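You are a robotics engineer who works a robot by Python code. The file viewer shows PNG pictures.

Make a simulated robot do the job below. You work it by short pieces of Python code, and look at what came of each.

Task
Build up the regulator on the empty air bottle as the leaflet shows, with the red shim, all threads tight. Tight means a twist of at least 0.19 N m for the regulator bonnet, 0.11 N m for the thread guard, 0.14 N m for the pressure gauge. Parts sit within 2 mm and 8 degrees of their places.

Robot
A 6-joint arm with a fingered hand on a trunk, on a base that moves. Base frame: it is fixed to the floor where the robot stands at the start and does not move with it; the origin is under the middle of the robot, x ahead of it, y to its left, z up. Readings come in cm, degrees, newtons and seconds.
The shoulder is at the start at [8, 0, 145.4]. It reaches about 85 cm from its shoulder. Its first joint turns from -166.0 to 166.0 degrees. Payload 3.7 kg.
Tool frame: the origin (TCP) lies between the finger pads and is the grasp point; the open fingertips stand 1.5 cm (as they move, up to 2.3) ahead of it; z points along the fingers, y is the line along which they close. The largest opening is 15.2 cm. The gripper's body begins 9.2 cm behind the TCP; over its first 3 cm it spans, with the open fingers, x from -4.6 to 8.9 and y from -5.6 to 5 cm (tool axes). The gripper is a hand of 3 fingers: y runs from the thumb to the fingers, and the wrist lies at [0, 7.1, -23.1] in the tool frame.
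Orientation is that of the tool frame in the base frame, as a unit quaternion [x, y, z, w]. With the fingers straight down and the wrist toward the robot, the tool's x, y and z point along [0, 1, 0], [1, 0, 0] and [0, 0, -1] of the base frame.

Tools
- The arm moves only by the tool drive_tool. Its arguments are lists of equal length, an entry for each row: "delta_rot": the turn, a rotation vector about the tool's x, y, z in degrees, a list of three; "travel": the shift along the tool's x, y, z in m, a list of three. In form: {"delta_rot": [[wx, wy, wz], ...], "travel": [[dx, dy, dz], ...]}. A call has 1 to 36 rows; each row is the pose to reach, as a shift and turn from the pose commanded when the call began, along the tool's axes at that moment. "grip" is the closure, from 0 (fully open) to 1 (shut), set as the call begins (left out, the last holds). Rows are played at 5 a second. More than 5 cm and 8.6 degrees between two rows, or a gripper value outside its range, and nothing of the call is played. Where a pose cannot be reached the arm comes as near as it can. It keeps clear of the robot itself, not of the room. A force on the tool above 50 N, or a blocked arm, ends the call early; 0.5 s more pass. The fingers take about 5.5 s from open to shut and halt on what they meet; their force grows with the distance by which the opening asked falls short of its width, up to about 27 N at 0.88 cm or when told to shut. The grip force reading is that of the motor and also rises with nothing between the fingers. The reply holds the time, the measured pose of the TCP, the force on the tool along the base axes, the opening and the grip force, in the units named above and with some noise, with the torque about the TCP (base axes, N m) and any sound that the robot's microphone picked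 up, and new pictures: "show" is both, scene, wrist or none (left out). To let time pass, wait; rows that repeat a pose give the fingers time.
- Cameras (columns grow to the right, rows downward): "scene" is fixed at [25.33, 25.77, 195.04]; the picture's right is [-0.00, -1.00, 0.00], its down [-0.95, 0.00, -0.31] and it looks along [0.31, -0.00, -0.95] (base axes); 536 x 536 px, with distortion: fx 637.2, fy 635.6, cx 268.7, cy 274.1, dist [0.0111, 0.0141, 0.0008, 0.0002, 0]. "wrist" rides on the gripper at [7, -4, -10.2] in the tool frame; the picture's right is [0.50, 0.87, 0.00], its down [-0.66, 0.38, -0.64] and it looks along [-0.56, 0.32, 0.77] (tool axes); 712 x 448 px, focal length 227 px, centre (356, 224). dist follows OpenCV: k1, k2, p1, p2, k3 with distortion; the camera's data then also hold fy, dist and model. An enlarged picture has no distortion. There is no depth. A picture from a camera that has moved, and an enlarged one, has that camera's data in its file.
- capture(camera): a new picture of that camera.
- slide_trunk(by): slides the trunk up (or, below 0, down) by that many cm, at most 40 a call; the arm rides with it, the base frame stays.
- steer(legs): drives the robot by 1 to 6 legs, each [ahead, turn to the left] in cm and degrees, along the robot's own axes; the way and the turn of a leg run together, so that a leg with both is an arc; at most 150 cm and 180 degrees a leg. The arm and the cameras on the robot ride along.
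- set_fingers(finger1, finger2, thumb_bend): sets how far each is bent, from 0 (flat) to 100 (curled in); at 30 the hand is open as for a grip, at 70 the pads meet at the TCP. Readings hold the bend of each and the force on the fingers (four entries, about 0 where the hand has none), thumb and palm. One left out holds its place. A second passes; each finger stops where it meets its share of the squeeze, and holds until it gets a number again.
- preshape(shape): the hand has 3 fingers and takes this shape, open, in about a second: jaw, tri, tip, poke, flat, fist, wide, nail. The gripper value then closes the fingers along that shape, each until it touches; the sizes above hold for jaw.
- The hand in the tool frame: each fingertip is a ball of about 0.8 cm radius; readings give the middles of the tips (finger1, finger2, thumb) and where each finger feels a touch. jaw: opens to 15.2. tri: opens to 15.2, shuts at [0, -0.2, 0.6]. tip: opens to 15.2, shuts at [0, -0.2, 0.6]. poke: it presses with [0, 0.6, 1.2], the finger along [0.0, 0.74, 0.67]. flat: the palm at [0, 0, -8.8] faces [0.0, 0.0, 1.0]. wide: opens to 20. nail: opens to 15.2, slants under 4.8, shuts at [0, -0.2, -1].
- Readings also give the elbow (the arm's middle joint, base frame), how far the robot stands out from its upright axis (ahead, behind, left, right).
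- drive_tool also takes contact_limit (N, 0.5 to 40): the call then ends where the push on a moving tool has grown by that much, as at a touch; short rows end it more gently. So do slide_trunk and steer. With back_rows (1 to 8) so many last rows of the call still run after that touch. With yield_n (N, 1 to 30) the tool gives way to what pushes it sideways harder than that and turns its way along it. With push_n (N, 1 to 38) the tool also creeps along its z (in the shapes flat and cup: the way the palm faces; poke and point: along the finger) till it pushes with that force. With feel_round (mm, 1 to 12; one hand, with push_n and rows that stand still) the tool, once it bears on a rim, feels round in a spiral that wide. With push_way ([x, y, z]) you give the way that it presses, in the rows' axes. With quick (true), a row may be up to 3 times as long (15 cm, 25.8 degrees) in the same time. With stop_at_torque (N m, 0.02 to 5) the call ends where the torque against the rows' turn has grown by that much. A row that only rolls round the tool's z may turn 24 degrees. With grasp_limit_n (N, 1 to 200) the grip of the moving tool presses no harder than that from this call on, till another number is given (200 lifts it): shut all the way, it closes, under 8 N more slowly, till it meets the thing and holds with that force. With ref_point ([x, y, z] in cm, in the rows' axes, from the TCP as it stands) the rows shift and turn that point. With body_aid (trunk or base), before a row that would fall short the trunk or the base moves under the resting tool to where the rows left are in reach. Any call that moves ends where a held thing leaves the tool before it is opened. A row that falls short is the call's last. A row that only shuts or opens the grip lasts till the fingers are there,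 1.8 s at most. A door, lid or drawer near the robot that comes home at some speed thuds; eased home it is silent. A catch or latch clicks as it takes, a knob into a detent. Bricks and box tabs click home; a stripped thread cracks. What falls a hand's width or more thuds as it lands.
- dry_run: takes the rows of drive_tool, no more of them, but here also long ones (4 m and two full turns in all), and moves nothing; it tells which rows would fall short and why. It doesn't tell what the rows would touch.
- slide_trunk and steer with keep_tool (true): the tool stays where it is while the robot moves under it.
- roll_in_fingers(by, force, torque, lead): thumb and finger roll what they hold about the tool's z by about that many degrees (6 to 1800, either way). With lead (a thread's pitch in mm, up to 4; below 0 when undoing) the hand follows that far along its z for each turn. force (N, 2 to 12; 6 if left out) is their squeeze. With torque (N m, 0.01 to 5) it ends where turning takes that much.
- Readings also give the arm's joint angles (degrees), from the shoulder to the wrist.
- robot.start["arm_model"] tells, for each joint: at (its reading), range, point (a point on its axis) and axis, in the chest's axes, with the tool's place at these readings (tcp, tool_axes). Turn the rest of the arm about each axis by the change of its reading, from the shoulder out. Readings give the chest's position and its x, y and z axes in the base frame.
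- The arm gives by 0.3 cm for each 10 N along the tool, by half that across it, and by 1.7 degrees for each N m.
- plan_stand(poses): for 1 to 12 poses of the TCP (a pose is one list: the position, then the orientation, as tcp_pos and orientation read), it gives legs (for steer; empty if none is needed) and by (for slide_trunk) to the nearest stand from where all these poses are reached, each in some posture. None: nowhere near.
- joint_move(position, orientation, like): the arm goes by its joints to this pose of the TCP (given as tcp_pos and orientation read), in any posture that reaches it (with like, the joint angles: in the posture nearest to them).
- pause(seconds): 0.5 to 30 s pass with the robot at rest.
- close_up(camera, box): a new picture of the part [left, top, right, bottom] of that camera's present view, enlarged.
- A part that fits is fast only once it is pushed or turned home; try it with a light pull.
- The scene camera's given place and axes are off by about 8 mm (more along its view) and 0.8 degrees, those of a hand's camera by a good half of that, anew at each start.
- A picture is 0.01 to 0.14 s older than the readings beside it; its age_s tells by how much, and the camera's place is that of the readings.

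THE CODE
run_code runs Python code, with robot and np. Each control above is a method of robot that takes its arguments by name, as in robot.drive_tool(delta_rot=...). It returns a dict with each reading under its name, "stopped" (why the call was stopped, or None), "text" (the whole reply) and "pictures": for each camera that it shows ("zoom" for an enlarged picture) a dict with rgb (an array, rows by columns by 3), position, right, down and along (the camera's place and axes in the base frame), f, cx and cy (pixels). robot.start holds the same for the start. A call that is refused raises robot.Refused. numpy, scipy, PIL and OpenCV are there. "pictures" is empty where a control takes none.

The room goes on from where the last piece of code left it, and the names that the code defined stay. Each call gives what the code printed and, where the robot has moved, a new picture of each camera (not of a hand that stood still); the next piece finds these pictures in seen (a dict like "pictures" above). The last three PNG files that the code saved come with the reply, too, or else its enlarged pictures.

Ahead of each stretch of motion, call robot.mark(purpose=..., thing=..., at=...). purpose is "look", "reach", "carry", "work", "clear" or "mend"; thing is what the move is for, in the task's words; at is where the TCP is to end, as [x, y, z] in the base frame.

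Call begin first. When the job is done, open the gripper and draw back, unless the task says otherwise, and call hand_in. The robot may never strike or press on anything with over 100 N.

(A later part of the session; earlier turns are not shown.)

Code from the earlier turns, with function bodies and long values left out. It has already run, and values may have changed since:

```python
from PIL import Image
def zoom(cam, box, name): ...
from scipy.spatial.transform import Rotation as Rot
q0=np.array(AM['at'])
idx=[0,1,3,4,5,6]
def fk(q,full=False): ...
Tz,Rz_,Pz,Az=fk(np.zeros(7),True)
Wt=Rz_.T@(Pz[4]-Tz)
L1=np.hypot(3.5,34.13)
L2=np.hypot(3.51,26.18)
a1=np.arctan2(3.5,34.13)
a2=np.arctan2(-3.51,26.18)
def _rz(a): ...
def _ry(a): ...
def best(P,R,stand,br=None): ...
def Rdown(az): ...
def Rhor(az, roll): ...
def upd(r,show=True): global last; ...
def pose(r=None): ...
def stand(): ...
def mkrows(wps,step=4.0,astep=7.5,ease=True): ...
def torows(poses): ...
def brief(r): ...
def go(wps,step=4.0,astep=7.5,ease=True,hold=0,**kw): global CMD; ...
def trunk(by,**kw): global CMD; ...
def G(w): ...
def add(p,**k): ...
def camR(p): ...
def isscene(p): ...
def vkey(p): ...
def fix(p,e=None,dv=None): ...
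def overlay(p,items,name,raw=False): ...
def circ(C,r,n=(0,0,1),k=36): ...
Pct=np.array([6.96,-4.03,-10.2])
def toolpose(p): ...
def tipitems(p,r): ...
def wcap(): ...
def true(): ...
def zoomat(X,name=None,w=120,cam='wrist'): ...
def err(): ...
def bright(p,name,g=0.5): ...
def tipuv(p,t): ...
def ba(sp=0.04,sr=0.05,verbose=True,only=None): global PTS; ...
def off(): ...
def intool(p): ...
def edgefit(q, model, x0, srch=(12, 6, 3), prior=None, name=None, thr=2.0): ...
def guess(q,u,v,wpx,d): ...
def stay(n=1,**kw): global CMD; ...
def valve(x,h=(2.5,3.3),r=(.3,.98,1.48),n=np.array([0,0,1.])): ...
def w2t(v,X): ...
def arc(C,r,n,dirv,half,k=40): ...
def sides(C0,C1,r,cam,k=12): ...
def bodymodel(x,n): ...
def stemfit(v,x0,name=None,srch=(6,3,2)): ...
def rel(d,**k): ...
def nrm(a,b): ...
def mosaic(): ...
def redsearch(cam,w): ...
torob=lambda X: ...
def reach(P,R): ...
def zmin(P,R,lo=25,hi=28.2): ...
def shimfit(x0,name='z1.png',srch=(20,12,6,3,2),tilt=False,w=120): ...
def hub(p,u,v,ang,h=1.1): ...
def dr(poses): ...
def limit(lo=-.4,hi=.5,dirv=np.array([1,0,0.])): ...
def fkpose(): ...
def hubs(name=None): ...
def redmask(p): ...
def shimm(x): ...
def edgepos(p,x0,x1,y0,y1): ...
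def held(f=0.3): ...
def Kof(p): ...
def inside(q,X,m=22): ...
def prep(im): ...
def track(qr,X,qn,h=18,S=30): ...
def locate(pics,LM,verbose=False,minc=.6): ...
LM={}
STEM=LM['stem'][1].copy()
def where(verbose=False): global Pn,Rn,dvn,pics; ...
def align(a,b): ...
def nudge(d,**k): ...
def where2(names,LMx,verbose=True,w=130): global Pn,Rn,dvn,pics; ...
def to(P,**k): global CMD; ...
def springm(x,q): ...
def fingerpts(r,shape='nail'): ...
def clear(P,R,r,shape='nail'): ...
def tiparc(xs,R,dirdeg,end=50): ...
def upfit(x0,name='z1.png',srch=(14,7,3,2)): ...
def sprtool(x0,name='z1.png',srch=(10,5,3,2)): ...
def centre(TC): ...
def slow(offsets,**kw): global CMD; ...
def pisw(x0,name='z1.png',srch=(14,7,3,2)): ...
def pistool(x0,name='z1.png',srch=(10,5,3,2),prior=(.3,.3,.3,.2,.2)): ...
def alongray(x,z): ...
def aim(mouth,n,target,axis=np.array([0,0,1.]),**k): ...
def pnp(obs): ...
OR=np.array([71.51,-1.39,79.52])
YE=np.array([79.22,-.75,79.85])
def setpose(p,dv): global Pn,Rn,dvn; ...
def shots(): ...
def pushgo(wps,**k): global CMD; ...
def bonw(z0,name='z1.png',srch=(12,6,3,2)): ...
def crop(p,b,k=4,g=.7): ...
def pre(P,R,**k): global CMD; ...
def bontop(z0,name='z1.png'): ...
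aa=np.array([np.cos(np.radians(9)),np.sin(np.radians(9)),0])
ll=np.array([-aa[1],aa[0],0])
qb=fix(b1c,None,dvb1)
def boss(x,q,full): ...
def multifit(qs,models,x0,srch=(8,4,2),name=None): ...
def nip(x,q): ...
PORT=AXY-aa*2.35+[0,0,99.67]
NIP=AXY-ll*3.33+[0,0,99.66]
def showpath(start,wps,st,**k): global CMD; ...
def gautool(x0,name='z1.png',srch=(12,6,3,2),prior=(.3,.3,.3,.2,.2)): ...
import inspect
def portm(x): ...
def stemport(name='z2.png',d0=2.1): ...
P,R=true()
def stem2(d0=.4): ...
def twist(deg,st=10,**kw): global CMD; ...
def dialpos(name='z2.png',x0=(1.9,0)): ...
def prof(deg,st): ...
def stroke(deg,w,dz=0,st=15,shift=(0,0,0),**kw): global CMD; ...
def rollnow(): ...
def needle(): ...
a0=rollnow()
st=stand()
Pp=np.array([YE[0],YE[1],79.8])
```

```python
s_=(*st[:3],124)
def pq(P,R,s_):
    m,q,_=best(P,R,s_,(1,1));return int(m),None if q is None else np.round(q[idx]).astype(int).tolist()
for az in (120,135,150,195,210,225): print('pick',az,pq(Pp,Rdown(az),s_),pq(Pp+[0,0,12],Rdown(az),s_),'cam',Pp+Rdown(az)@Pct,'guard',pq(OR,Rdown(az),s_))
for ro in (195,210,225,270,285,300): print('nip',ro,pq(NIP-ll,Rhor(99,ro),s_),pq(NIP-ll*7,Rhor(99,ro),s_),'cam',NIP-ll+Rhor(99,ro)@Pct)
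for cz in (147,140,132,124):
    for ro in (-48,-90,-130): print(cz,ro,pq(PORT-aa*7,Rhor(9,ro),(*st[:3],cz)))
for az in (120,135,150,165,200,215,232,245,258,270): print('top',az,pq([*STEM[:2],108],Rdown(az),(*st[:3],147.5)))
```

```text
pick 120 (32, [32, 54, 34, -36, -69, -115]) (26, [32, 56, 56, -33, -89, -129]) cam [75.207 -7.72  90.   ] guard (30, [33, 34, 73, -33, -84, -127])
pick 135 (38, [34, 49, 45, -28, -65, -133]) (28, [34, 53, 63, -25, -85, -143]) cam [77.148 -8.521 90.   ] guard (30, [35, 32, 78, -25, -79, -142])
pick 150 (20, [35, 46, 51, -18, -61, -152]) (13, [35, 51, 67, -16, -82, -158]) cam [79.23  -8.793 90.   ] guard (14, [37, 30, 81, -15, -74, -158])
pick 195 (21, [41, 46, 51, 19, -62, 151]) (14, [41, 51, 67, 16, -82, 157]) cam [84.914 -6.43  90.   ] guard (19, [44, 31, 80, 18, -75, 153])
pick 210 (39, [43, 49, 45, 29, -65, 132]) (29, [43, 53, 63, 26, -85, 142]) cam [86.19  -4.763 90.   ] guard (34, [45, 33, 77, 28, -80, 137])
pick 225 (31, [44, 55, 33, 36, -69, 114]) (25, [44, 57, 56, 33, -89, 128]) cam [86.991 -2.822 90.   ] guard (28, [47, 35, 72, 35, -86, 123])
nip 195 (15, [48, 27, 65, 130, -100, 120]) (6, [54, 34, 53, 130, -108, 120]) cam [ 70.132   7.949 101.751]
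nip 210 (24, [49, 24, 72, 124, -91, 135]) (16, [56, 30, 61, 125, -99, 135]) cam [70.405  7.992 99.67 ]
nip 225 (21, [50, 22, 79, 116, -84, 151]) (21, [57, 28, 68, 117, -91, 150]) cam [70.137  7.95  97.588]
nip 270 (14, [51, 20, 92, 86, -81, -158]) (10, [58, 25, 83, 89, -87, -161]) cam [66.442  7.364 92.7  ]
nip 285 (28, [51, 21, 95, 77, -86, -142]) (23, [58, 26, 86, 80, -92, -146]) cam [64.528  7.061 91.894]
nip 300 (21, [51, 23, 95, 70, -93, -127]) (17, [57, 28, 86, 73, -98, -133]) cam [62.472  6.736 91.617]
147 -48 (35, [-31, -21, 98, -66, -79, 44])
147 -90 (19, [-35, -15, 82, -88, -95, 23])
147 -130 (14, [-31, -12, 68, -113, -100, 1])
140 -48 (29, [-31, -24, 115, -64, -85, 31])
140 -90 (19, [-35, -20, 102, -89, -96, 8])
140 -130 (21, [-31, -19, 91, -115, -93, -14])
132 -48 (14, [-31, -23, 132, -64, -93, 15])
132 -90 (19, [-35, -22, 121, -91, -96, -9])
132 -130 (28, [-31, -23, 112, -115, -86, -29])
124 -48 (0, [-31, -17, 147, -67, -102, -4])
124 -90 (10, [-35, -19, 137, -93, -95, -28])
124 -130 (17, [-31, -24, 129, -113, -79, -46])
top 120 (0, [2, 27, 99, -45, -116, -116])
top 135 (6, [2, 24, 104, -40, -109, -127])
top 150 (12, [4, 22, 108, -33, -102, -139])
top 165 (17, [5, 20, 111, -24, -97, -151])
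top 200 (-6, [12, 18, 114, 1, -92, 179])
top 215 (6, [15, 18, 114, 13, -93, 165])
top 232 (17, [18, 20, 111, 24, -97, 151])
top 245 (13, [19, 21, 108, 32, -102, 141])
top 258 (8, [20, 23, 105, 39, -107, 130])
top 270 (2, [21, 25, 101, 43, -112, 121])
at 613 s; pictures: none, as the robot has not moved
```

```python
print({k:np.round(v,1).tolist() for k,v in LM.items()})
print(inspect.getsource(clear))
def fk(q,stand):
    bx,by,h,cz=stand;q1,q2,_,q4,a,b,g=np.radians(q);t1=q2+a1;e=q4-a1+a2
    r=L1*np.sin(t1)+L2*np.sin(t1+e);z=-(L1*np.cos(t1)+L2*np.cos(t1+e))
    u=np.array([np.cos(-q1),np.sin(-q1),0]);W=u*r+[8,0,z];E=u*L1*np.sin(t1)+[8,0,-L1*np.cos(t1)]
    R=_rz(-q1)@_ry(-(q2+q4))@_rz(-a)@_ry(-b)@_rz(-g)@Rz_
    Rb=_rz(np.radians(h));o=np.array([bx,by,cz])
    return Rb@(W-R@Wt)+o,Rb@R,Rb@W+o,Rb@E+o
P,R=pose();q0=best(P,R,st,(1,1))[1];print(fk(q0,st)[0]-P,np.abs(fk(q0,st)[1]-R).max())
qa=best(P-aa*5.5,R,st,(1,1))[1];Pa=Pp+[0,0,5+23.4];qb=best(Pa,Rdown(210),st,(1,1))[1]
for f in np.linspace(0,1,11):
    p,Rr,W,E=fk(qa+f*(qb-qa),st);print(np.round(p,1),np.round(Rr[:,2],2),'W',np.round(W),'cam',np.round(p+Rr@Pct))
```

```text
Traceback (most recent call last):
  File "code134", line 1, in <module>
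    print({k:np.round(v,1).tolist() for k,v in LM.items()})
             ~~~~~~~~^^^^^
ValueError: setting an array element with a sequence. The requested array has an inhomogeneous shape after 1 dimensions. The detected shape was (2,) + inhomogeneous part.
at 613 s; pictures: none, as the robot has not moved
```

```python
print({k:v for k,v in LM.items()})
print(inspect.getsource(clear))
def fk(q,stand):
    bx,by,h,cz=stand;q1,q2,_,q4,a,b,g=np.radians(q);t1=q2+a1;e=q4-a1+a2
    r=L1*np.sin(t1)+L2*np.sin(t1+e);z=-(L1*np.cos(t1)+L2*np.cos(t1+e))
    u=np.array([np.cos(-q1),np.sin(-q1),0]);W=u*r+[8,0,z];E=u*L1*np.sin(t1)+[8,0,-L1*np.cos(t1)]
    R=_rz(-q1)@_ry(-(q2+q4))@_rz(-a)@_ry(-b)@_rz(-g)@Rz_
    Rb=_rz(np.radians(h));o=np.array([bx,by,cz])
    return Rb@(W-R@Wt)+o,Rb@R,Rb@W+o,Rb@E+o
P,R=pose();q0=best(P,R,st,(1,1))[1];print(fk(q0,st)[0]-P,np.abs(fk(q0,st)[1]-R).max())
qa=best(P-aa*5.5,R,st,(1,1))[1];Pa=Pp+[0,0,5+23.4];qb=best(Pa,Rdown(210),st,(1,1))[1]
for f in np.linspace(0,1,11):
    p,Rr,W,E=fk(qa+f*(qb-qa),st);print(np.round(p,1),np.round(Rr[:,2],2),'W',np.round(W),'cam',np.round(p+Rr@Pct))
```

```text
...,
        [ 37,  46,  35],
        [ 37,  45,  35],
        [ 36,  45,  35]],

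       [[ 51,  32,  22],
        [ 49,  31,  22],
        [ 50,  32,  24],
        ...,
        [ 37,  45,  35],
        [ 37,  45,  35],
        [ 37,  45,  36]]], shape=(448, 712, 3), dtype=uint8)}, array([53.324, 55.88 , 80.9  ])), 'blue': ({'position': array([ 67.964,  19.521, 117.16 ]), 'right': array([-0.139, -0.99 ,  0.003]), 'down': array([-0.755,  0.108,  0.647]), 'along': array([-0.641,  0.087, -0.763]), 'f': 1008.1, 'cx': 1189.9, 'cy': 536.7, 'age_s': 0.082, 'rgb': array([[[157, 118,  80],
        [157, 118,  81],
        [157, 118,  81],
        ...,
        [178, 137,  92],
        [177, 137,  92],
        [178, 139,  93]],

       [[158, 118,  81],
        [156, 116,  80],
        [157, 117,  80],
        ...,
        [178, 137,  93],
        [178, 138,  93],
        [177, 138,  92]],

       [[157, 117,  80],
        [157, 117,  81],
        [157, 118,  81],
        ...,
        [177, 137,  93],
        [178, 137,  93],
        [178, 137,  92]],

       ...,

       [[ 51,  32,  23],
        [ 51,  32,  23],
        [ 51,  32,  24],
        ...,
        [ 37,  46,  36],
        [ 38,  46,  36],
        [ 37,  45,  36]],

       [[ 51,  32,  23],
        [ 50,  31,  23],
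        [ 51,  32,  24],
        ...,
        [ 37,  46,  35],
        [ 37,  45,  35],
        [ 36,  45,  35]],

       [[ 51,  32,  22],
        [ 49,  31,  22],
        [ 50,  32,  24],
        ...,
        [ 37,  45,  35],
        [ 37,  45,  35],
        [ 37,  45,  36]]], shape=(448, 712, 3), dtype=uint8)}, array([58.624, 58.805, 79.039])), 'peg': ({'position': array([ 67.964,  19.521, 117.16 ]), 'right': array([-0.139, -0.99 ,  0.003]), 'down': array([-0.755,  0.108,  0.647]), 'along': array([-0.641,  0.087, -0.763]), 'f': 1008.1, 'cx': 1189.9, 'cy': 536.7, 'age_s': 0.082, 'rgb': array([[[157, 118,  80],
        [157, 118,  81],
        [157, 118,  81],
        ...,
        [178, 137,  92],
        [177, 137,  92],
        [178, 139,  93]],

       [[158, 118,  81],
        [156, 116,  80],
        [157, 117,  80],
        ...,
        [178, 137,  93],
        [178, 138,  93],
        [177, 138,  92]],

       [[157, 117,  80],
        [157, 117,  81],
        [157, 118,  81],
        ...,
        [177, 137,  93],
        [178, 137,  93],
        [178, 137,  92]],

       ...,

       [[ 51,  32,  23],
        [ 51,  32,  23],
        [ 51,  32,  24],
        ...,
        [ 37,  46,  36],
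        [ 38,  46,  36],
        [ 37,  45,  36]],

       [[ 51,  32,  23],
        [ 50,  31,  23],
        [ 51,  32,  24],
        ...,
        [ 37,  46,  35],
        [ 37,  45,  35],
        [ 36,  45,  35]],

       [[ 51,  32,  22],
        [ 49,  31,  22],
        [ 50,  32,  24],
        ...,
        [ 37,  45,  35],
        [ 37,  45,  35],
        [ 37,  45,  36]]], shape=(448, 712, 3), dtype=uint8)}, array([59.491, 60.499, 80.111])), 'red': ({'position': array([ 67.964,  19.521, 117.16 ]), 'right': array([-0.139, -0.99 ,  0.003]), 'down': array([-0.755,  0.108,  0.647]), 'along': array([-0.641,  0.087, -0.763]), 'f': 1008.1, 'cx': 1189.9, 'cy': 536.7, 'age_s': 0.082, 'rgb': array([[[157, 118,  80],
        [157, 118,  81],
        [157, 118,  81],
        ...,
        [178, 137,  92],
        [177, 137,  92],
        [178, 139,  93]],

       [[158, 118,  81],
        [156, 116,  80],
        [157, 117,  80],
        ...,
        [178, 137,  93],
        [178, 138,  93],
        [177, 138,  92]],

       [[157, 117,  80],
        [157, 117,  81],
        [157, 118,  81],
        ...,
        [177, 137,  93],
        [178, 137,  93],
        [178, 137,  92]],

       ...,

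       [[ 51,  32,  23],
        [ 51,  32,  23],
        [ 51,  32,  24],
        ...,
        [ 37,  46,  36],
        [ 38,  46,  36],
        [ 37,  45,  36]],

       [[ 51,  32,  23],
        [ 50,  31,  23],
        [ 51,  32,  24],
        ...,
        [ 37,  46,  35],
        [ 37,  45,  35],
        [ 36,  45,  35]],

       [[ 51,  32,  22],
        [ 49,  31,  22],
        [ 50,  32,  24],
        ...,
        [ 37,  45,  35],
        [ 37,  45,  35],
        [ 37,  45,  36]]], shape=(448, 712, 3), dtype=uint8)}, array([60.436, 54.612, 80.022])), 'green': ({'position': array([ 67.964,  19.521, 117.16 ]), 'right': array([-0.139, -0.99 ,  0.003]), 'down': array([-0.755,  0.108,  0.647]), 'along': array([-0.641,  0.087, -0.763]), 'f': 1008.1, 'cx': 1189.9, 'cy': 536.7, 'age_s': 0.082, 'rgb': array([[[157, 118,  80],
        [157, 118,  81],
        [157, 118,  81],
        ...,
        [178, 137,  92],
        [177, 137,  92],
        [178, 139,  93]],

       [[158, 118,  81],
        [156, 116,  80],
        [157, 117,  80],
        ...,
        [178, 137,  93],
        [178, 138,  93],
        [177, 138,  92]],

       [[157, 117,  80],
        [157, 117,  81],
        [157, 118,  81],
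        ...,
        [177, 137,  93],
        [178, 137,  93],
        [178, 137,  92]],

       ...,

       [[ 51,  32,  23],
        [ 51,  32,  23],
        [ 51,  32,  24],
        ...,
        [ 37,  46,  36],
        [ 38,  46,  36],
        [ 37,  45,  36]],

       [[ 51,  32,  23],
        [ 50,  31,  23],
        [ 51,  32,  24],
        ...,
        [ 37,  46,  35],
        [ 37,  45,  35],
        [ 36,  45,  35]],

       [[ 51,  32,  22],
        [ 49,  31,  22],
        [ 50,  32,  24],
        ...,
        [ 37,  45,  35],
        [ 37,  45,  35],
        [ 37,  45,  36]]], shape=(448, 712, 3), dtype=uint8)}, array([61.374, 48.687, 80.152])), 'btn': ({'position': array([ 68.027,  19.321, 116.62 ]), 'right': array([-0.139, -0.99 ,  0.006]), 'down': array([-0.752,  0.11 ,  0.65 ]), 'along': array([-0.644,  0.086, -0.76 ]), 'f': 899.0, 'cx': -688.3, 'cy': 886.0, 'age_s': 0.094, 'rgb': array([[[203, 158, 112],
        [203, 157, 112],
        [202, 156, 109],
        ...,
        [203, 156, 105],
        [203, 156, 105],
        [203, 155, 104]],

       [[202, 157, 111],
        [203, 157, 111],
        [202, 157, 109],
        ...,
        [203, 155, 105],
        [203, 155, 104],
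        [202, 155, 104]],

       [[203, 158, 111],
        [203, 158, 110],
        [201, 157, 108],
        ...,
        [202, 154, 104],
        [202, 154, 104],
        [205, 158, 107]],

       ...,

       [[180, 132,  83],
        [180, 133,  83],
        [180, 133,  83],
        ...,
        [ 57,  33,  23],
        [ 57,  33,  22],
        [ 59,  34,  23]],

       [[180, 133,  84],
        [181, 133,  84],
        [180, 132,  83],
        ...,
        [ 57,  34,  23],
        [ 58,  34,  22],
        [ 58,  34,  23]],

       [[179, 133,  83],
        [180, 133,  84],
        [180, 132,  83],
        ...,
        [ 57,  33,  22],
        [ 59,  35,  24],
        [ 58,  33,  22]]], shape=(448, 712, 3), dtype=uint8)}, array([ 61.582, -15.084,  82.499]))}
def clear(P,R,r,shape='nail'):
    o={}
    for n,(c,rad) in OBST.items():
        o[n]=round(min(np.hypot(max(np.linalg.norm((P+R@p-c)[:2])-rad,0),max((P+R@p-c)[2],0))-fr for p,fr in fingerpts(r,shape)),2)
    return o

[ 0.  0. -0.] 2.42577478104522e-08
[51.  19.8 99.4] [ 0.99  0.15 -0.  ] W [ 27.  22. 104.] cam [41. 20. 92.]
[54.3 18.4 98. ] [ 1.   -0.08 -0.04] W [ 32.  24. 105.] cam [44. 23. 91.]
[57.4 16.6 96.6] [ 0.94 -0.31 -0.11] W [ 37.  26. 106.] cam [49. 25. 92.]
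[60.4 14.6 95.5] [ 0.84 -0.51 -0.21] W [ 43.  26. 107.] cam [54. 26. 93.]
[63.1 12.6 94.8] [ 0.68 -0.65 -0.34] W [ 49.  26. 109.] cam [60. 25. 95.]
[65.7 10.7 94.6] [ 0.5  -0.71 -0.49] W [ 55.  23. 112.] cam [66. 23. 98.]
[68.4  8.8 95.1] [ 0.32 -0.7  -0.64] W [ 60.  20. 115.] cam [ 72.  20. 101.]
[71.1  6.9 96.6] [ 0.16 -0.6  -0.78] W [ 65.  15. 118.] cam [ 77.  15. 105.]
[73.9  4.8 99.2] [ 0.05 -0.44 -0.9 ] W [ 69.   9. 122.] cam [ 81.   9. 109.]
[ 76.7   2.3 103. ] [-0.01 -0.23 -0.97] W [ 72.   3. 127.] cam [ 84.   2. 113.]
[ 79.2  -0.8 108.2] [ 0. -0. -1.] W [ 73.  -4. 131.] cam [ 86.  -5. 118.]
at 613 s; pictures: none, as the robot has not moved
```

```python
def botdist(p):
    d=np.linalg.norm(p[:2]-STEM[:2])
    return min(np.hypot(max(d-4.7,0),max(p[2]-96,0)),np.hypot(max(d-1.7,0),max(p[2]-107,0)),np.linalg.norm(p-(PORT-aa*1.1))-1.5,np.linalg.norm(p-NIP)-.8,np.hypot(max(d-8.5,0),max(p[2]-86,0)))
def handpts(): return [(np.array(a,float),r) for a,r in [((2.3,1.3,.6),1),((-2.3,1.3,.6),1),((0,-2.6,.6),1),((4.5,2.6,-3),1.2),((-4.5,2.6,-3),1.2),((0,-5.2,-3),1.2),((0,0,-11),5.5),(Pct,3),((0,3,-17),5),((0,7.1,-23.1),6)]]
def report(poses,s_):
    qp=None
    for p,R in poses:
        m,q,_=best(p,R,s_,(1,1))
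        c=min(botdist(p+R@a)-r for a,r in handpts())
        print(np.round(p,1),int(m),None if q is None else np.round(q[idx]).astype(int).tolist(),'clear',round(float(c),1),'low',round(float(min((p+R@a)[2]-r for a,r in handpts())),1))
def sl(R0,R1,f): return R0@Rot.from_rotvec(f*Rot.from_matrix(R0.T@R1).as_rotvec()).as_matrix()
P,R=pose();R1=Rdown(135)
wps=[(P-aa*3,R),(P-aa*5.5-ll*3,sl(R,R1,.06)),(np.array([53,9,100.5]),sl(R,R1,.22)),(np.array([62,2.5,103]),sl(R,R1,.55)),(Pa,R1)]
ps=mkrows(wps,step=3.5,astep=7);report(ps,st);print(dr(ps))
```

```text
[54.7 20.4 99.4] 43 [-22, -16, 93, -67, -72, 40] clear 0.3 low 88.6
[52.4 18.3 99.4] 43 [-23, -22, 99, -66, -71, 37] clear 2.0 low 89.0
[51.8 15.3 99.6] 38 [-12, -28, 106, -64, -62, 24] clear 3.4 low 90.0
[ 52.4  12.3 100.1] 35 [8, -31, 112, -56, -46, 1] clear 5.1 low 91.4
[ 52.9   9.4 100.5] 30 [28, -31, 116, -36, -35, -34] clear 7.2 low 92.8
[ 54.5   7.9 100.9] 28 [36, -27, 119, -20, -39, -60] clear 7.9 low 94.4
[ 56.1   6.7 101.4] 26 [41, -22, 120, -12, -46, -76] clear 8.6 low 96.1
[ 57.8   5.5 101.8] 25 [43, -17, 121, -9, -53, -87] clear 9.5 low 97.8
[ 59.5   4.3 102.3] 26 [45, -11, 120, -7, -61, -96] clear 10.6 low 99.5
[ 61.1   3.1 102.8] 28 [45, -5, 119, -7, -67, -103] clear 11.8 low 100.1
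[ 63.1   2.3 103.3] 31 [44, 2, 116, -9, -72, -109] clear 12.9 low 100.7
[ 65.4   1.9 104. ] 35 [42, 8, 111, -11, -77, -114] clear 13.9 low 101.5
[ 67.8   1.4 104.7] 35 [41, 15, 105, -13, -80, -120] clear 15.2 low 102.3
[ 70.1   1.  105.4] 33 [39, 22, 98, -16, -82, -124] clear 16.8 low 103.1
[ 72.4   0.5 106.2] 33 [38, 28, 90, -18, -82, -129] clear 18.6 low 104.0
[ 74.8   0.1 106.9] 34 [36, 35, 80, -21, -81, -133] clear 20.5 low 104.9
[ 77.1  -0.4 107.6] 35 [35, 42, 69, -23, -78, -136] clear 22.3 low 105.8
[ 78.5  -0.6 108. ] 34 [34, 47, 60, -25, -76, -138] clear 23.3 low 106.3
[ 79.2  -0.8 108.2] 33 [34, 50, 55, -26, -74, -138] clear 23.9 low 106.6
would fall short: row 3, 4, 5, 6, 7, 8, 9, 10, 11, 12, 13, 14, 15, 16, 17, 18, 19 (row 3: the arm would meet the robot's body; short by 3.2 cm and 7.0 degrees; another po
at 613 s; pictures: scene, wrist
```

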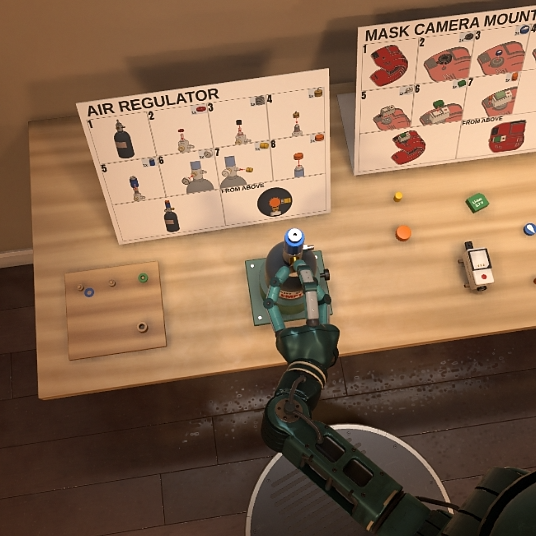

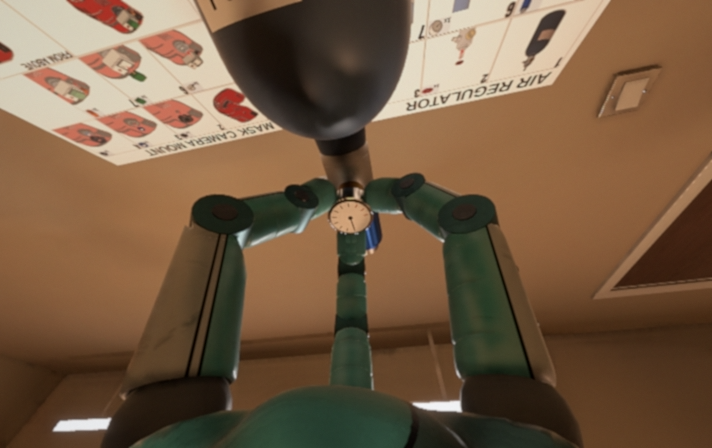

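```python
def ypr(az,pitch,roll):
    return Rot.from_rotvec(np.radians(pitch)*np.array([-np.sin(np.radians(az)),np.cos(np.radians(az)),0])).as_matrix()@Rhor(az,roll)
print(np.abs(ypr(0,90,-135)-R1).max())
wps=[(P-aa*2.6,ypr(9,3,-50)),(P-aa*3.6-ll*2+[0,0,.5],ypr(4,14,-58)),(np.array([54,13,101]),ypr(-5,30,-76)),(np.array([61,7,102.5]),ypr(-8,52,-102)),(Pa,R1)]
ps=mkrows(wps,step=3.5,astep=7);report(ps,st);print(dr(ps))
```

```text
2.220446049250313e-16
[54.8 20.4 99.4] 42 [-22, -16, 94, -66, -72, 37] clear 0.2 low 88.9
[53.6 19.5 99.6] 36 [-23, -18, 100, -62, -79, 29] clear 1.0 low 89.9
[53.3 18.5 99.9] 30 [-23, -18, 104, -60, -85, 20] clear 1.0 low 91.2
[ 53.4  17.2 100.1] 26 [-20, -18, 107, -58, -89, 11] clear 1.2 low 92.5
[ 53.6  15.7 100.4] 23 [-17, -17, 110, -58, -92, 1] clear 1.8 low 93.8
[ 53.8  14.2 100.8] 19 [-14, -16, 112, -59, -95, -9] clear 2.9 low 95.2
[ 54.3  12.8 101.1] 18 [-10, -15, 114, -59, -97, -19] clear 4.1 low 96.7
[ 55.7  11.5 101.4] 21 [-4, -13, 115, -59, -94, -31] clear 4.7 low 98.2
[ 57.2  10.3 101.7] 23 [2, -10, 116, -58, -91, -44] clear 5.5 low 98.6
[ 58.6   9.1 102. ] 25 [6, -7, 116, -56, -90, -55] clear 6.3 low 98.9
[ 60.    7.8 102.3] 26 [10, -4, 115, -55, -88, -66] clear 7.3 low 99.2
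[ 61.8   6.7 102.7] 28 [14, 0, 113, -53, -87, -77] clear 8.1 low 99.7
[ 64.    5.7 103.4] 29 [19, 5, 111, -48, -85, -88] clear 9.0 low 100.6
[ 66.2   4.8 104.1] 30 [23, 10, 108, -44, -84, -98] clear 10.5 low 101.4
[ 68.4   3.9 104.8] 31 [26, 16, 103, -40, -84, -107] clear 12.4 low 102.2
[ 70.6   2.9 105.5] 31 [28, 22, 97, -36, -83, -115] clear 14.5 low 103.1
[ 72.8   2.  106.2] 32 [30, 28, 89, -33, -82, -122] clear 16.9 low 104.0
[ 75.    1.  106.9] 34 [32, 35, 80, -30, -81, -129] clear 19.4 low 104.9
[ 77.2   0.1 107.6] 36 [33, 42, 69, -28, -78, -134] clear 22.0 low 105.8
[ 78.6  -0.5 108. ] 34 [33, 47, 60, -27, -76, -137] clear 23.2 low 106.3
[ 79.2  -0.7 108.2] 33 [34, 50, 55, -26, -74, -138] clear 23.9 low 106.6
every row is in reach
at 613 s; pictures: scene, wrist
```

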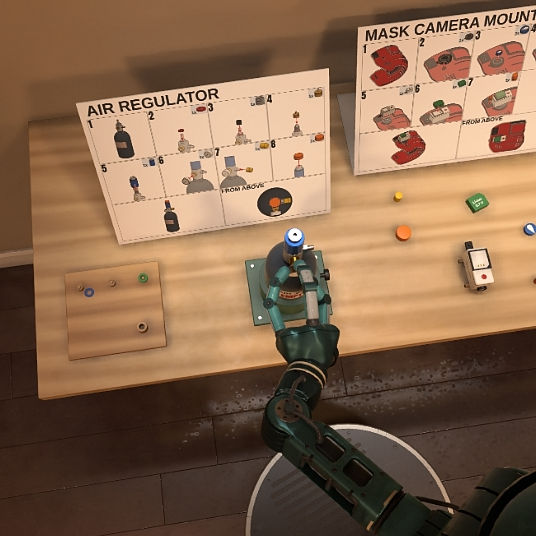

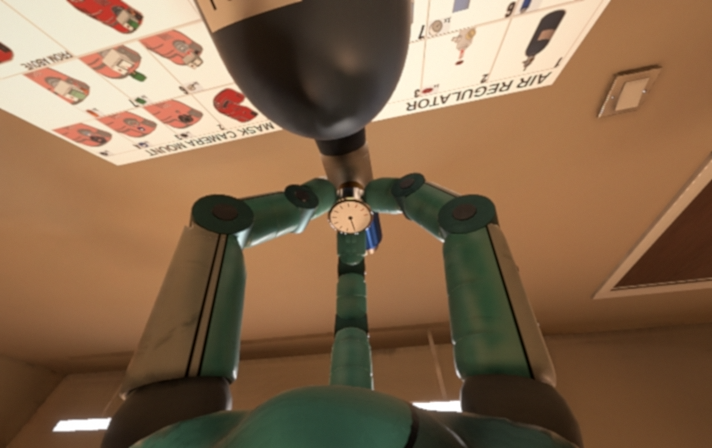

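```python
P,R=pose()
w1=[(P-aa*2.4,ypr(9,2,-50)),(P-aa*4.2+[0,0,.2],ypr(8,9,-53))]
w2=[(P-aa*4.3-ll*2.5+[0,0,.6],ypr(3,17,-60)),(np.array([54,12.5,101]),ypr(-5,31,-77)),(np.array([61,7,102.5]),ypr(-8,52,-102)),(Pa,R1)]
t=dr(mkrows(w1+w2,step=3.5,astep=7));print(t)
if t.startswith('every'):
    robot.mark(purpose='clear',thing='pressure gauge',at=w1[-1][0].tolist())
    ps=[(P,R)]+mkrows(w1,step=1.5,astep=5)
    r=robot.drive_tool(**torows(ps),grip=G(3.7));upd(r,False);brief(r);CMD=ps[-1]
    if not r['stopped']:
        s=zoomat(PORT-aa*.4,None,40,'scene');bright(s,'z1.png',.6)
        v=zoomat(PORT-aa*.4,None,120);bright(v,'z2.png',.6)
        robot.mark(purpose='reach',thing='yellow cap',at=Pp.tolist())
        r=go(w2,step=3.5,astep=7,grip=G(3.0))
        if not r['stopped']: trunk(-23.4)
        err()
```

```text
every row is in reach
t 615.7 P [52.19 20.   99.7 ] z [0.979, 0.138, -0.153] az 91.4 F [0.2, 1.0, 0.9] T [-0.01, 0.01, -0.02] w 3.75 gf 0.2 ff [0.0, 0.0, 0.1, 0.0, 0.1, 0.0] tips [[2.34, 1.27, 0.55], [-2.3, 1.35, 0.64], [0.07, -2.59, 0.63]] q [-27.1, -19.1, 0.0, 102.2, -60.3, -82.6, 28.4] chest 147.44 stopped None
  > joints allow a turn about the tool's z of: [20.0, -140.0]
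t 620.0 P [ 79.18  -1.14 108.19] z [-0.002, 0.004, -1.0] az 135.2 F [-0.1, 0.6, -0.2] T [0.01, -0.04, 0.02] w 2.92 gf 0.1 ff [0.0, 0.1, 0.1, 0.1, 0.0, 0.0] tips [[2.01, 1.26, 0.62], [-2.04, 1.13, 0.57], [-0.01, -2.33, 0.58]] q [34.0, 49.2, 0.0, 55.8, -25.8, -74.3, -138.9] chest 147.44 stopped None
  > joints allow a turn about the tool's z of: [40.0, -30.0]
t 623.5 P [79.17 -1.12 84.77] z [0.005, 0.004, -1.0] az 135.0 F [0.2, 0.4, -0.6] T [0.02, 0.03, 0.0] w 2.92 gf 0.1 ff [0.0, 0.0, 0.1, 0.0, 0.1, 0.0] tips [[2.01, 1.26, 0.62], [-2.04, 1.13, 0.57], [-0.01, -2.33, 0.58]] q [34.0, 49.1, 0.0, 56.0, -25.8, -74.2, -138.7] chest 124.27 stopped None
true [79.043 -1.076 84.995] z [0.003, 0.0037, -1.0] ('minus cmd', array([-0.177, -0.326,  0.195]), array([ 0.212, -0.174,  0.142]))
at 623 s; pictures: scene, wrist, z1.png, z2.png
```

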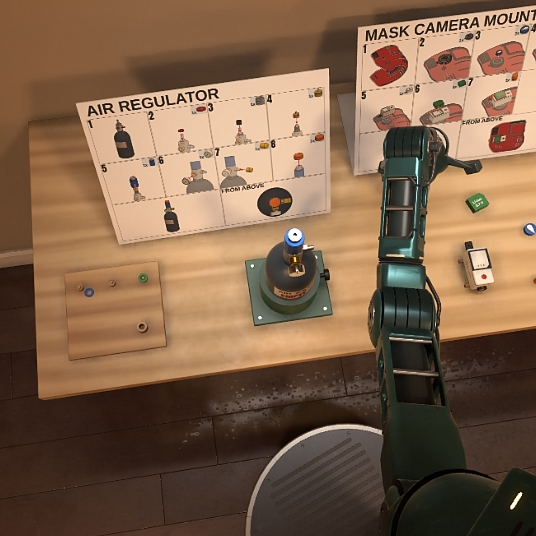

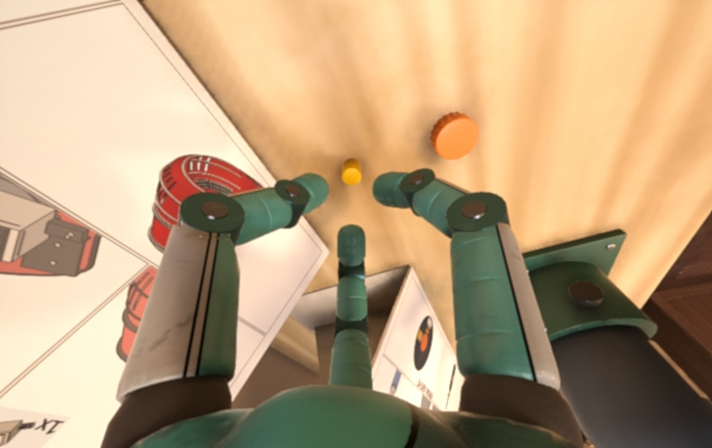

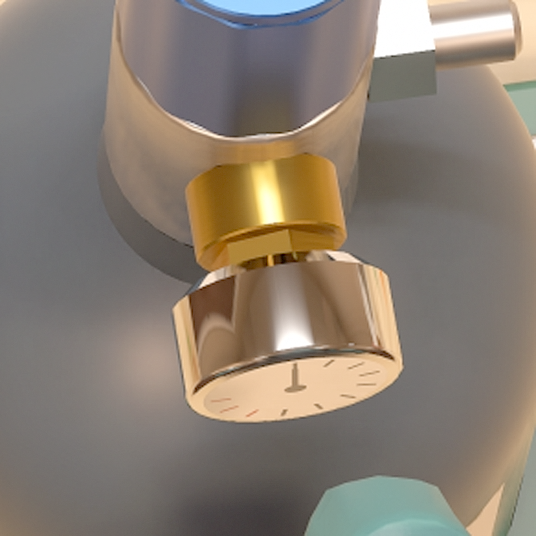

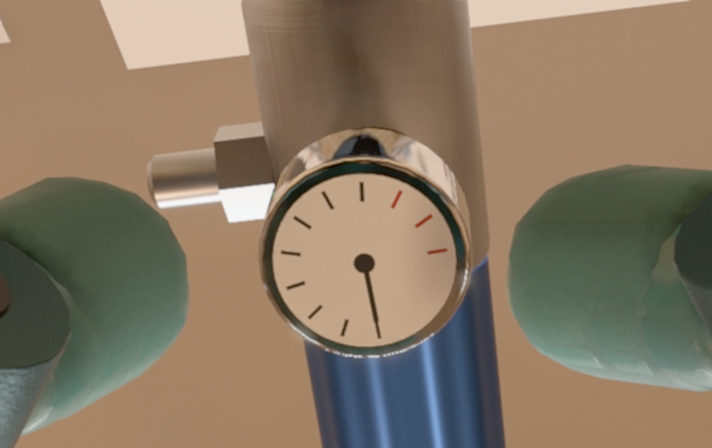

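```python
vy1=zoomat(YE-[0,0,.8],'z1.png',120);Py1,Ry1=true()
vo1=zoomat(OR-[0,0,.5],'z2.png',120)
qy1=fix(vy1)
def capm(x,q):
    c=np.array(x[:3]);n=np.array([0,0,1.]);d=q['position']-c
    return [arc(c-n*.05,x[3]-.04,n,-d,75,24),arc(c-n*x[4],x[3],n,d,70,24)]+sides(c-n*.2,c-n*(x[4]-.1),x[3],q['position'],10)
x=edgefit(qy1,lambda x:capm([x[0],x[1],78.1+x[3],x[2],x[3]],qy1),[YE[0],YE[1],.72,1.75],srch=(20,12,6,3,2),name='z3.png');print(x,Py1)
```

```text
(array([79.15 , -0.624,  0.762,  1.714]), 0.024407947979541426, 68) [79.043 -1.076 84.995]
at 623 s; pictures: z1.png, z2.png, z3.png
```

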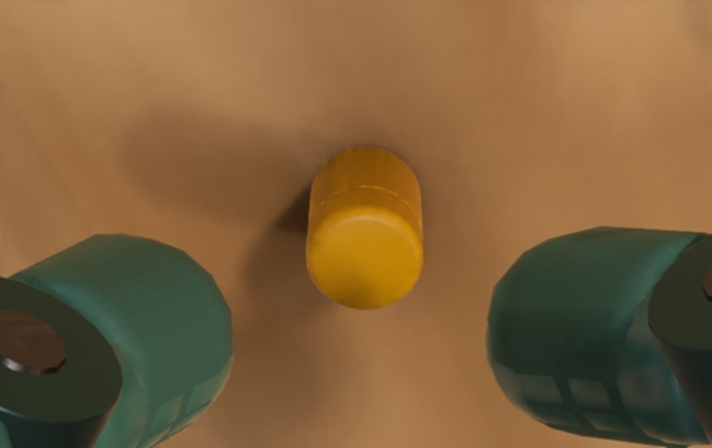

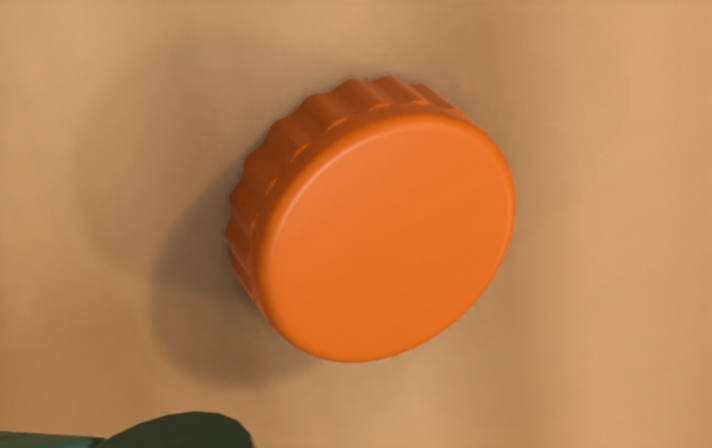

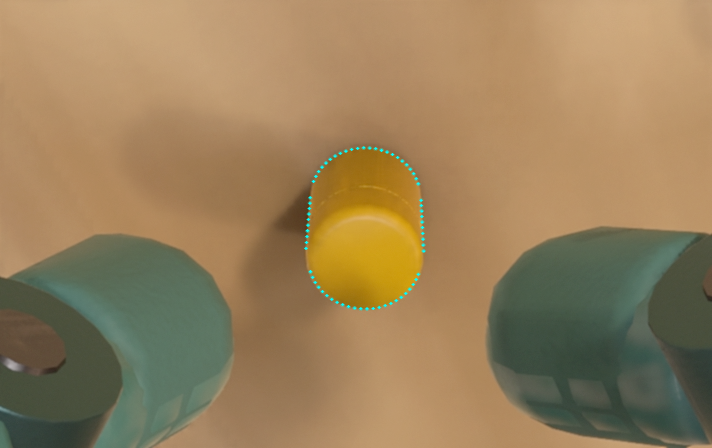

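```python
xy1=x[0].copy()
d=np.array([xy1[0],xy1[1],80.7])-Py1
go([(CMD[0]+d*[1,1,.55],CMD[1]),(CMD[0]+d,CMD[1])],step=1.3,contact_limit=4)
vy2=zoomat(YE-[0,0,.8],'z1.png',120);Py2,Ry2=true();qy2=fix(vy2);err()
x=edgefit(qy2,lambda x:capm([x[0],x[1],78.1+x[3],x[2],x[3]],qy2),xy1,srch=(16,10,6,3,2),name='z3.png');print(x,Py2)
xm=multifit([qy1,qy2],[lambda x:capm(x,qy1),lambda x:capm(x,qy2)],[x[0][0],x[0][1],79.8,.76,1.71],srch=(12,8,4,2),name='z2.png');print(xm)
for rr in (.73,.75,.77):
    y=edgefit(qy2,lambda x:capm([x[0],x[1],x[2],rr,x[3]],qy2),[x[0][0],x[0][1],79.8,1.7],srch=(10,6,3,2))[0];print(rr,y,Ry2.T@(y[:3]-Py2))
```

```text
t 625.8 P [79.33 -0.65 80.45] z [0.005, 0.004, -1.0] az 135.0 F [-0.1, 1.0, -0.2] T [0.0, -0.04, -0.01] w 2.92 gf 0.1 ff [0.0, 0.1, 0.0, 0.1, 0.0, 0.0] tips [[2.01, 1.26, 0.62], [-2.04, 1.13, 0.57], [-0.01, -2.33, 0.58]] q [33.4, 48.6, 0.0, 47.6, -27.5, -66.5, -134.0] chest 124.27 stopped None
  > joints allow a turn about the tool's z of: [20.0, -30.0]
true [79.257 -0.458 80.586] z [0.0039, 0.0036, -1.0] ('minus cmd', array([-0.07 , -0.16 ,  0.082]), array([ 0.207, -0.225,  0.113]))
(array([79.28 , -0.582,  0.757,  1.752]), 0.21134316960596972, 68) [79.257 -0.458 80.586]
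(array([79.154, -0.95 , 80.395,  0.711,  1.697]), 0.4849647555434788)
0.73 [79.194 -0.853 80.242  1.694] [ 0.326 -0.235  0.342]
0.75 [79.257 -0.653 79.955  1.739] [ 0.141 -0.138  0.63 ]
0.77 [79.32  -0.453 79.667  1.781] [-0.043 -0.041  0.919]
at 626 s; pictures: scene, wrist, z1.png, z3.png, z2.png
```

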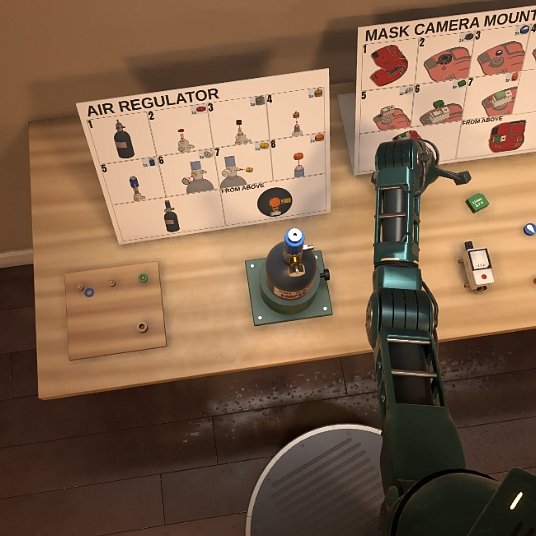

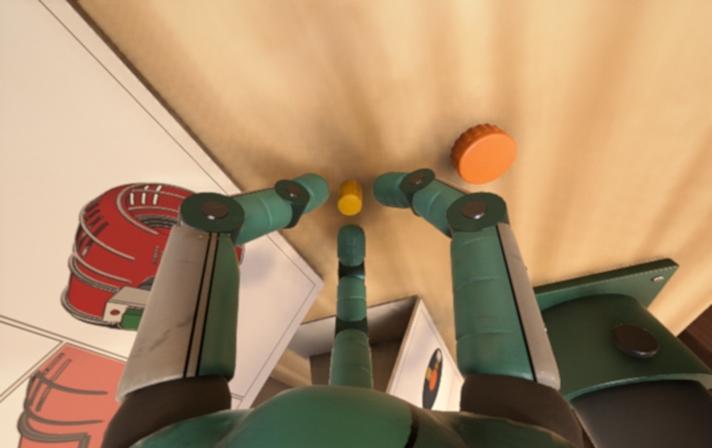

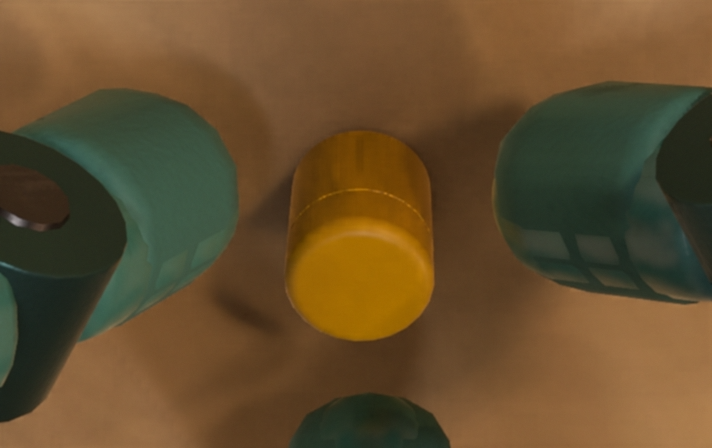

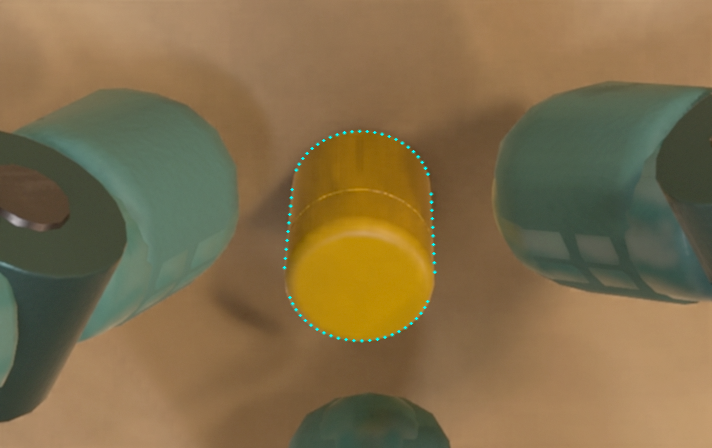

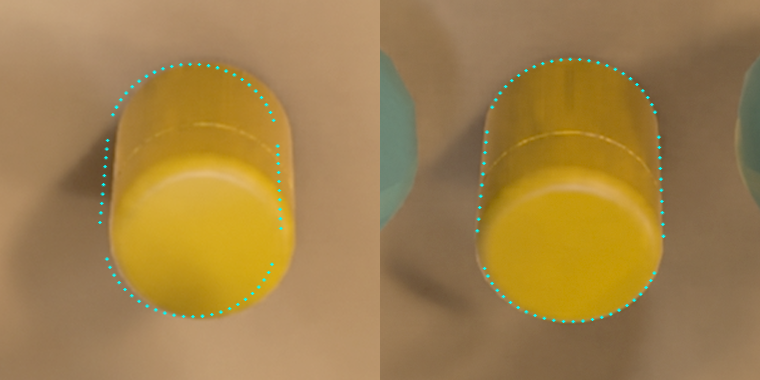

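```python
Pn=Py2.copy();corr=np.array([.02,-.12,0])
r=slow([corr+[0,0,-d] for d in (.25,.45,.6,.7,.78)],contact_limit=1.5)
def captool(x0=(0,0,0,1.74),rr=.757,name='z3.png'):
    P,R=true();v=zoomat(P+R@[0,0,.8],None,120);q=intool(v);n=np.array([0,0,-1.])
    def m(x):
        c=np.array(x[:3]);d=q['position']-c
        return [arc(c-n*.05,rr-.04,n,-d,75,24),arc(c-n*x[3],rr,n,d,70,24)]+sides(c-n*.2,c-n*(x[3]-.1),rr,q['position'],10)
    return edgefit(q,m,x0,srch=(16,10,6,3,2),name=name),v
err()
for rr in (.74,.75,.76): c_,v=captool(rr=rr);print(rr,c_)
bright(v,'z1.png',.6);
```

```text
t 627.1 P [79.25 -0.83 79.69] z [0.005, 0.004, -1.0] az 135.0 F [0.7, 1.2, -0.7] T [-0.02, 0.03, 0.01] w 2.92 gf 0.1 ff [0.0, 0.0, 0.1, 0.0, 0.1, 0.0] tips [[2.01, 1.26, 0.62], [-2.04, 1.13, 0.57], [-0.01, -2.33, 0.58]] q [33.6, 48.8, 0.0, 45.3, -27.9, -64.7, -133.1] chest 124.26 stopped None
  > joints allow a turn about the tool's z of: [20.0, -30.0]
true [79.12  -0.705 79.829] z [0.003, 0.003, -1.0] ('minus cmd', array([-0.227, -0.287,  0.105]), array([ 0.171, -0.172,  0.087]))
0.74 (array([ 0.191, -0.08 , -0.325,  1.735]), 0.23365823986903472, 68)
0.75 (array([ 0.096, -0.028, -0.188,  1.758]), 0.24050880294749877, 68)
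0.76 (array([ 0.006,  0.02 , -0.057,  1.778]), 0.23304816131598616, 68)
at 627 s; pictures: scene, wrist, z3.png, z1.png
```

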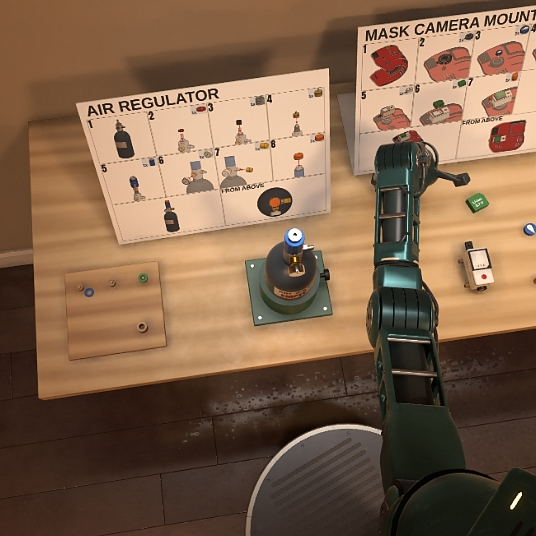

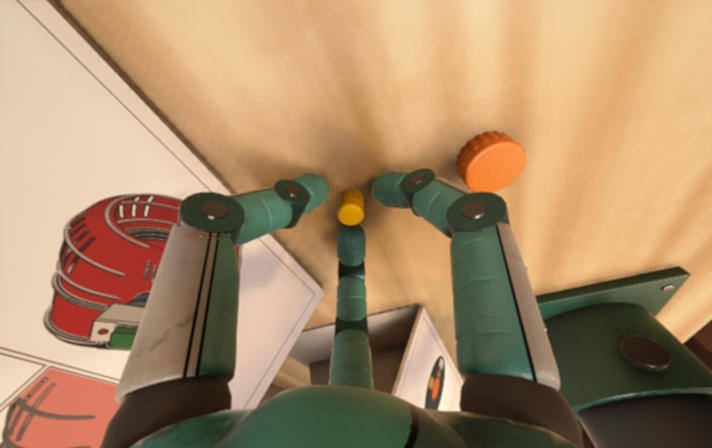

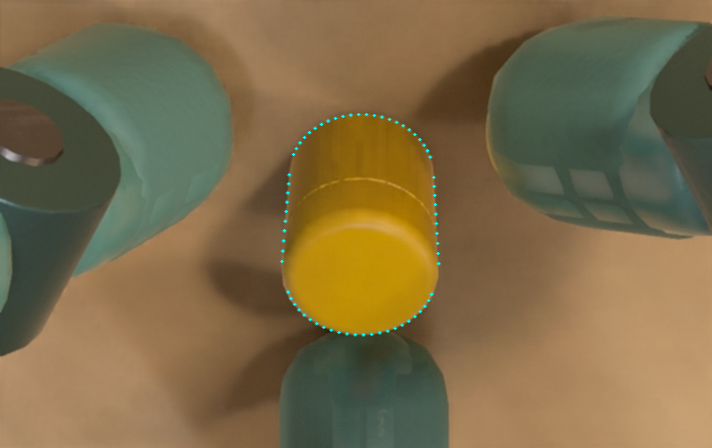

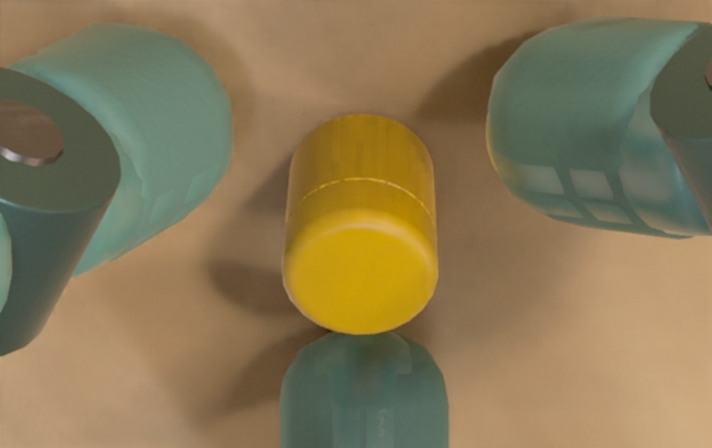

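```python
stay(3,grip=G(1.22),grasp_limit_n=5)
c_,v=captool(rr=.76);print(c_);bright(v,'z1.png',.6)
if held():
    robot.mark(purpose='carry',thing='yellow cap',at=(NIP-ll*.7).tolist())
    go([(CMD[0]+[0,0,1.2],CMD[1])],step=.5)
    c_,v=captool(rr=.76);print(c_);bright(v,'z2.png',.6)
```

```text
t 628.6 P [79.25 -0.84 79.69] z [0.005, 0.004, -1.0] az 135.0 F [0.9, 0.1, 0.9] T [-0.04, 0.0, -0.01] w 1.37 gf 5.3 ff [4.1, 3.6, 0.0, 0.0, 3.4, 0.0] tips [[1.14, 0.72, 0.59], [-1.17, 0.62, 0.46], [0.01, -1.47, 0.58]] q [33.6, 48.8, 0.0, 45.3, -27.9, -64.7, -133.1] chest 124.27 stopped None
  > mean force: [-0.16, -0.12, 0.08]
  > touch: [[0.61, 0.42, 0.48], [-0.6, 0.34, 0.53], [-0.09, -0.83, 0.48]]
  > joints allow a turn about the tool's z of: [20.0, -30.0]
(array([-0.345,  0.214,  0.277,  1.984]), 0.32353384841346083, 48)
t 629.5 P [79.32 -0.75 80.89] z [0.005, 0.004, -1.0] az 135.0 F [0.6, 0.3, 0.7] T [0.0, -0.02, 0.01] w 1.37 gf 5.2 ff [4.0, 3.6, 0.1, 0.0, 3.5, 0.0] tips [[1.14, 0.72, 0.59], [-1.17, 0.62, 0.46], [0.01, -1.47, 0.58]] q [33.6, 48.7, 0.0, 48.2, -27.3, -67.0, -134.4] chest 124.27 stopped None
  > touch: [[0.6, 0.32, 0.46], [-0.6, 0.41, 0.46], [0.02, -0.81, 0.48]]
  > joints allow a turn about the tool's z of: [20.0, -30.0]
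(array([-0.055,  0.034, -0.118,  1.818]), 0.3249578018162915, 44)
at 630 s; pictures: scene, wrist, z1.png, z3.png, z2.png
```

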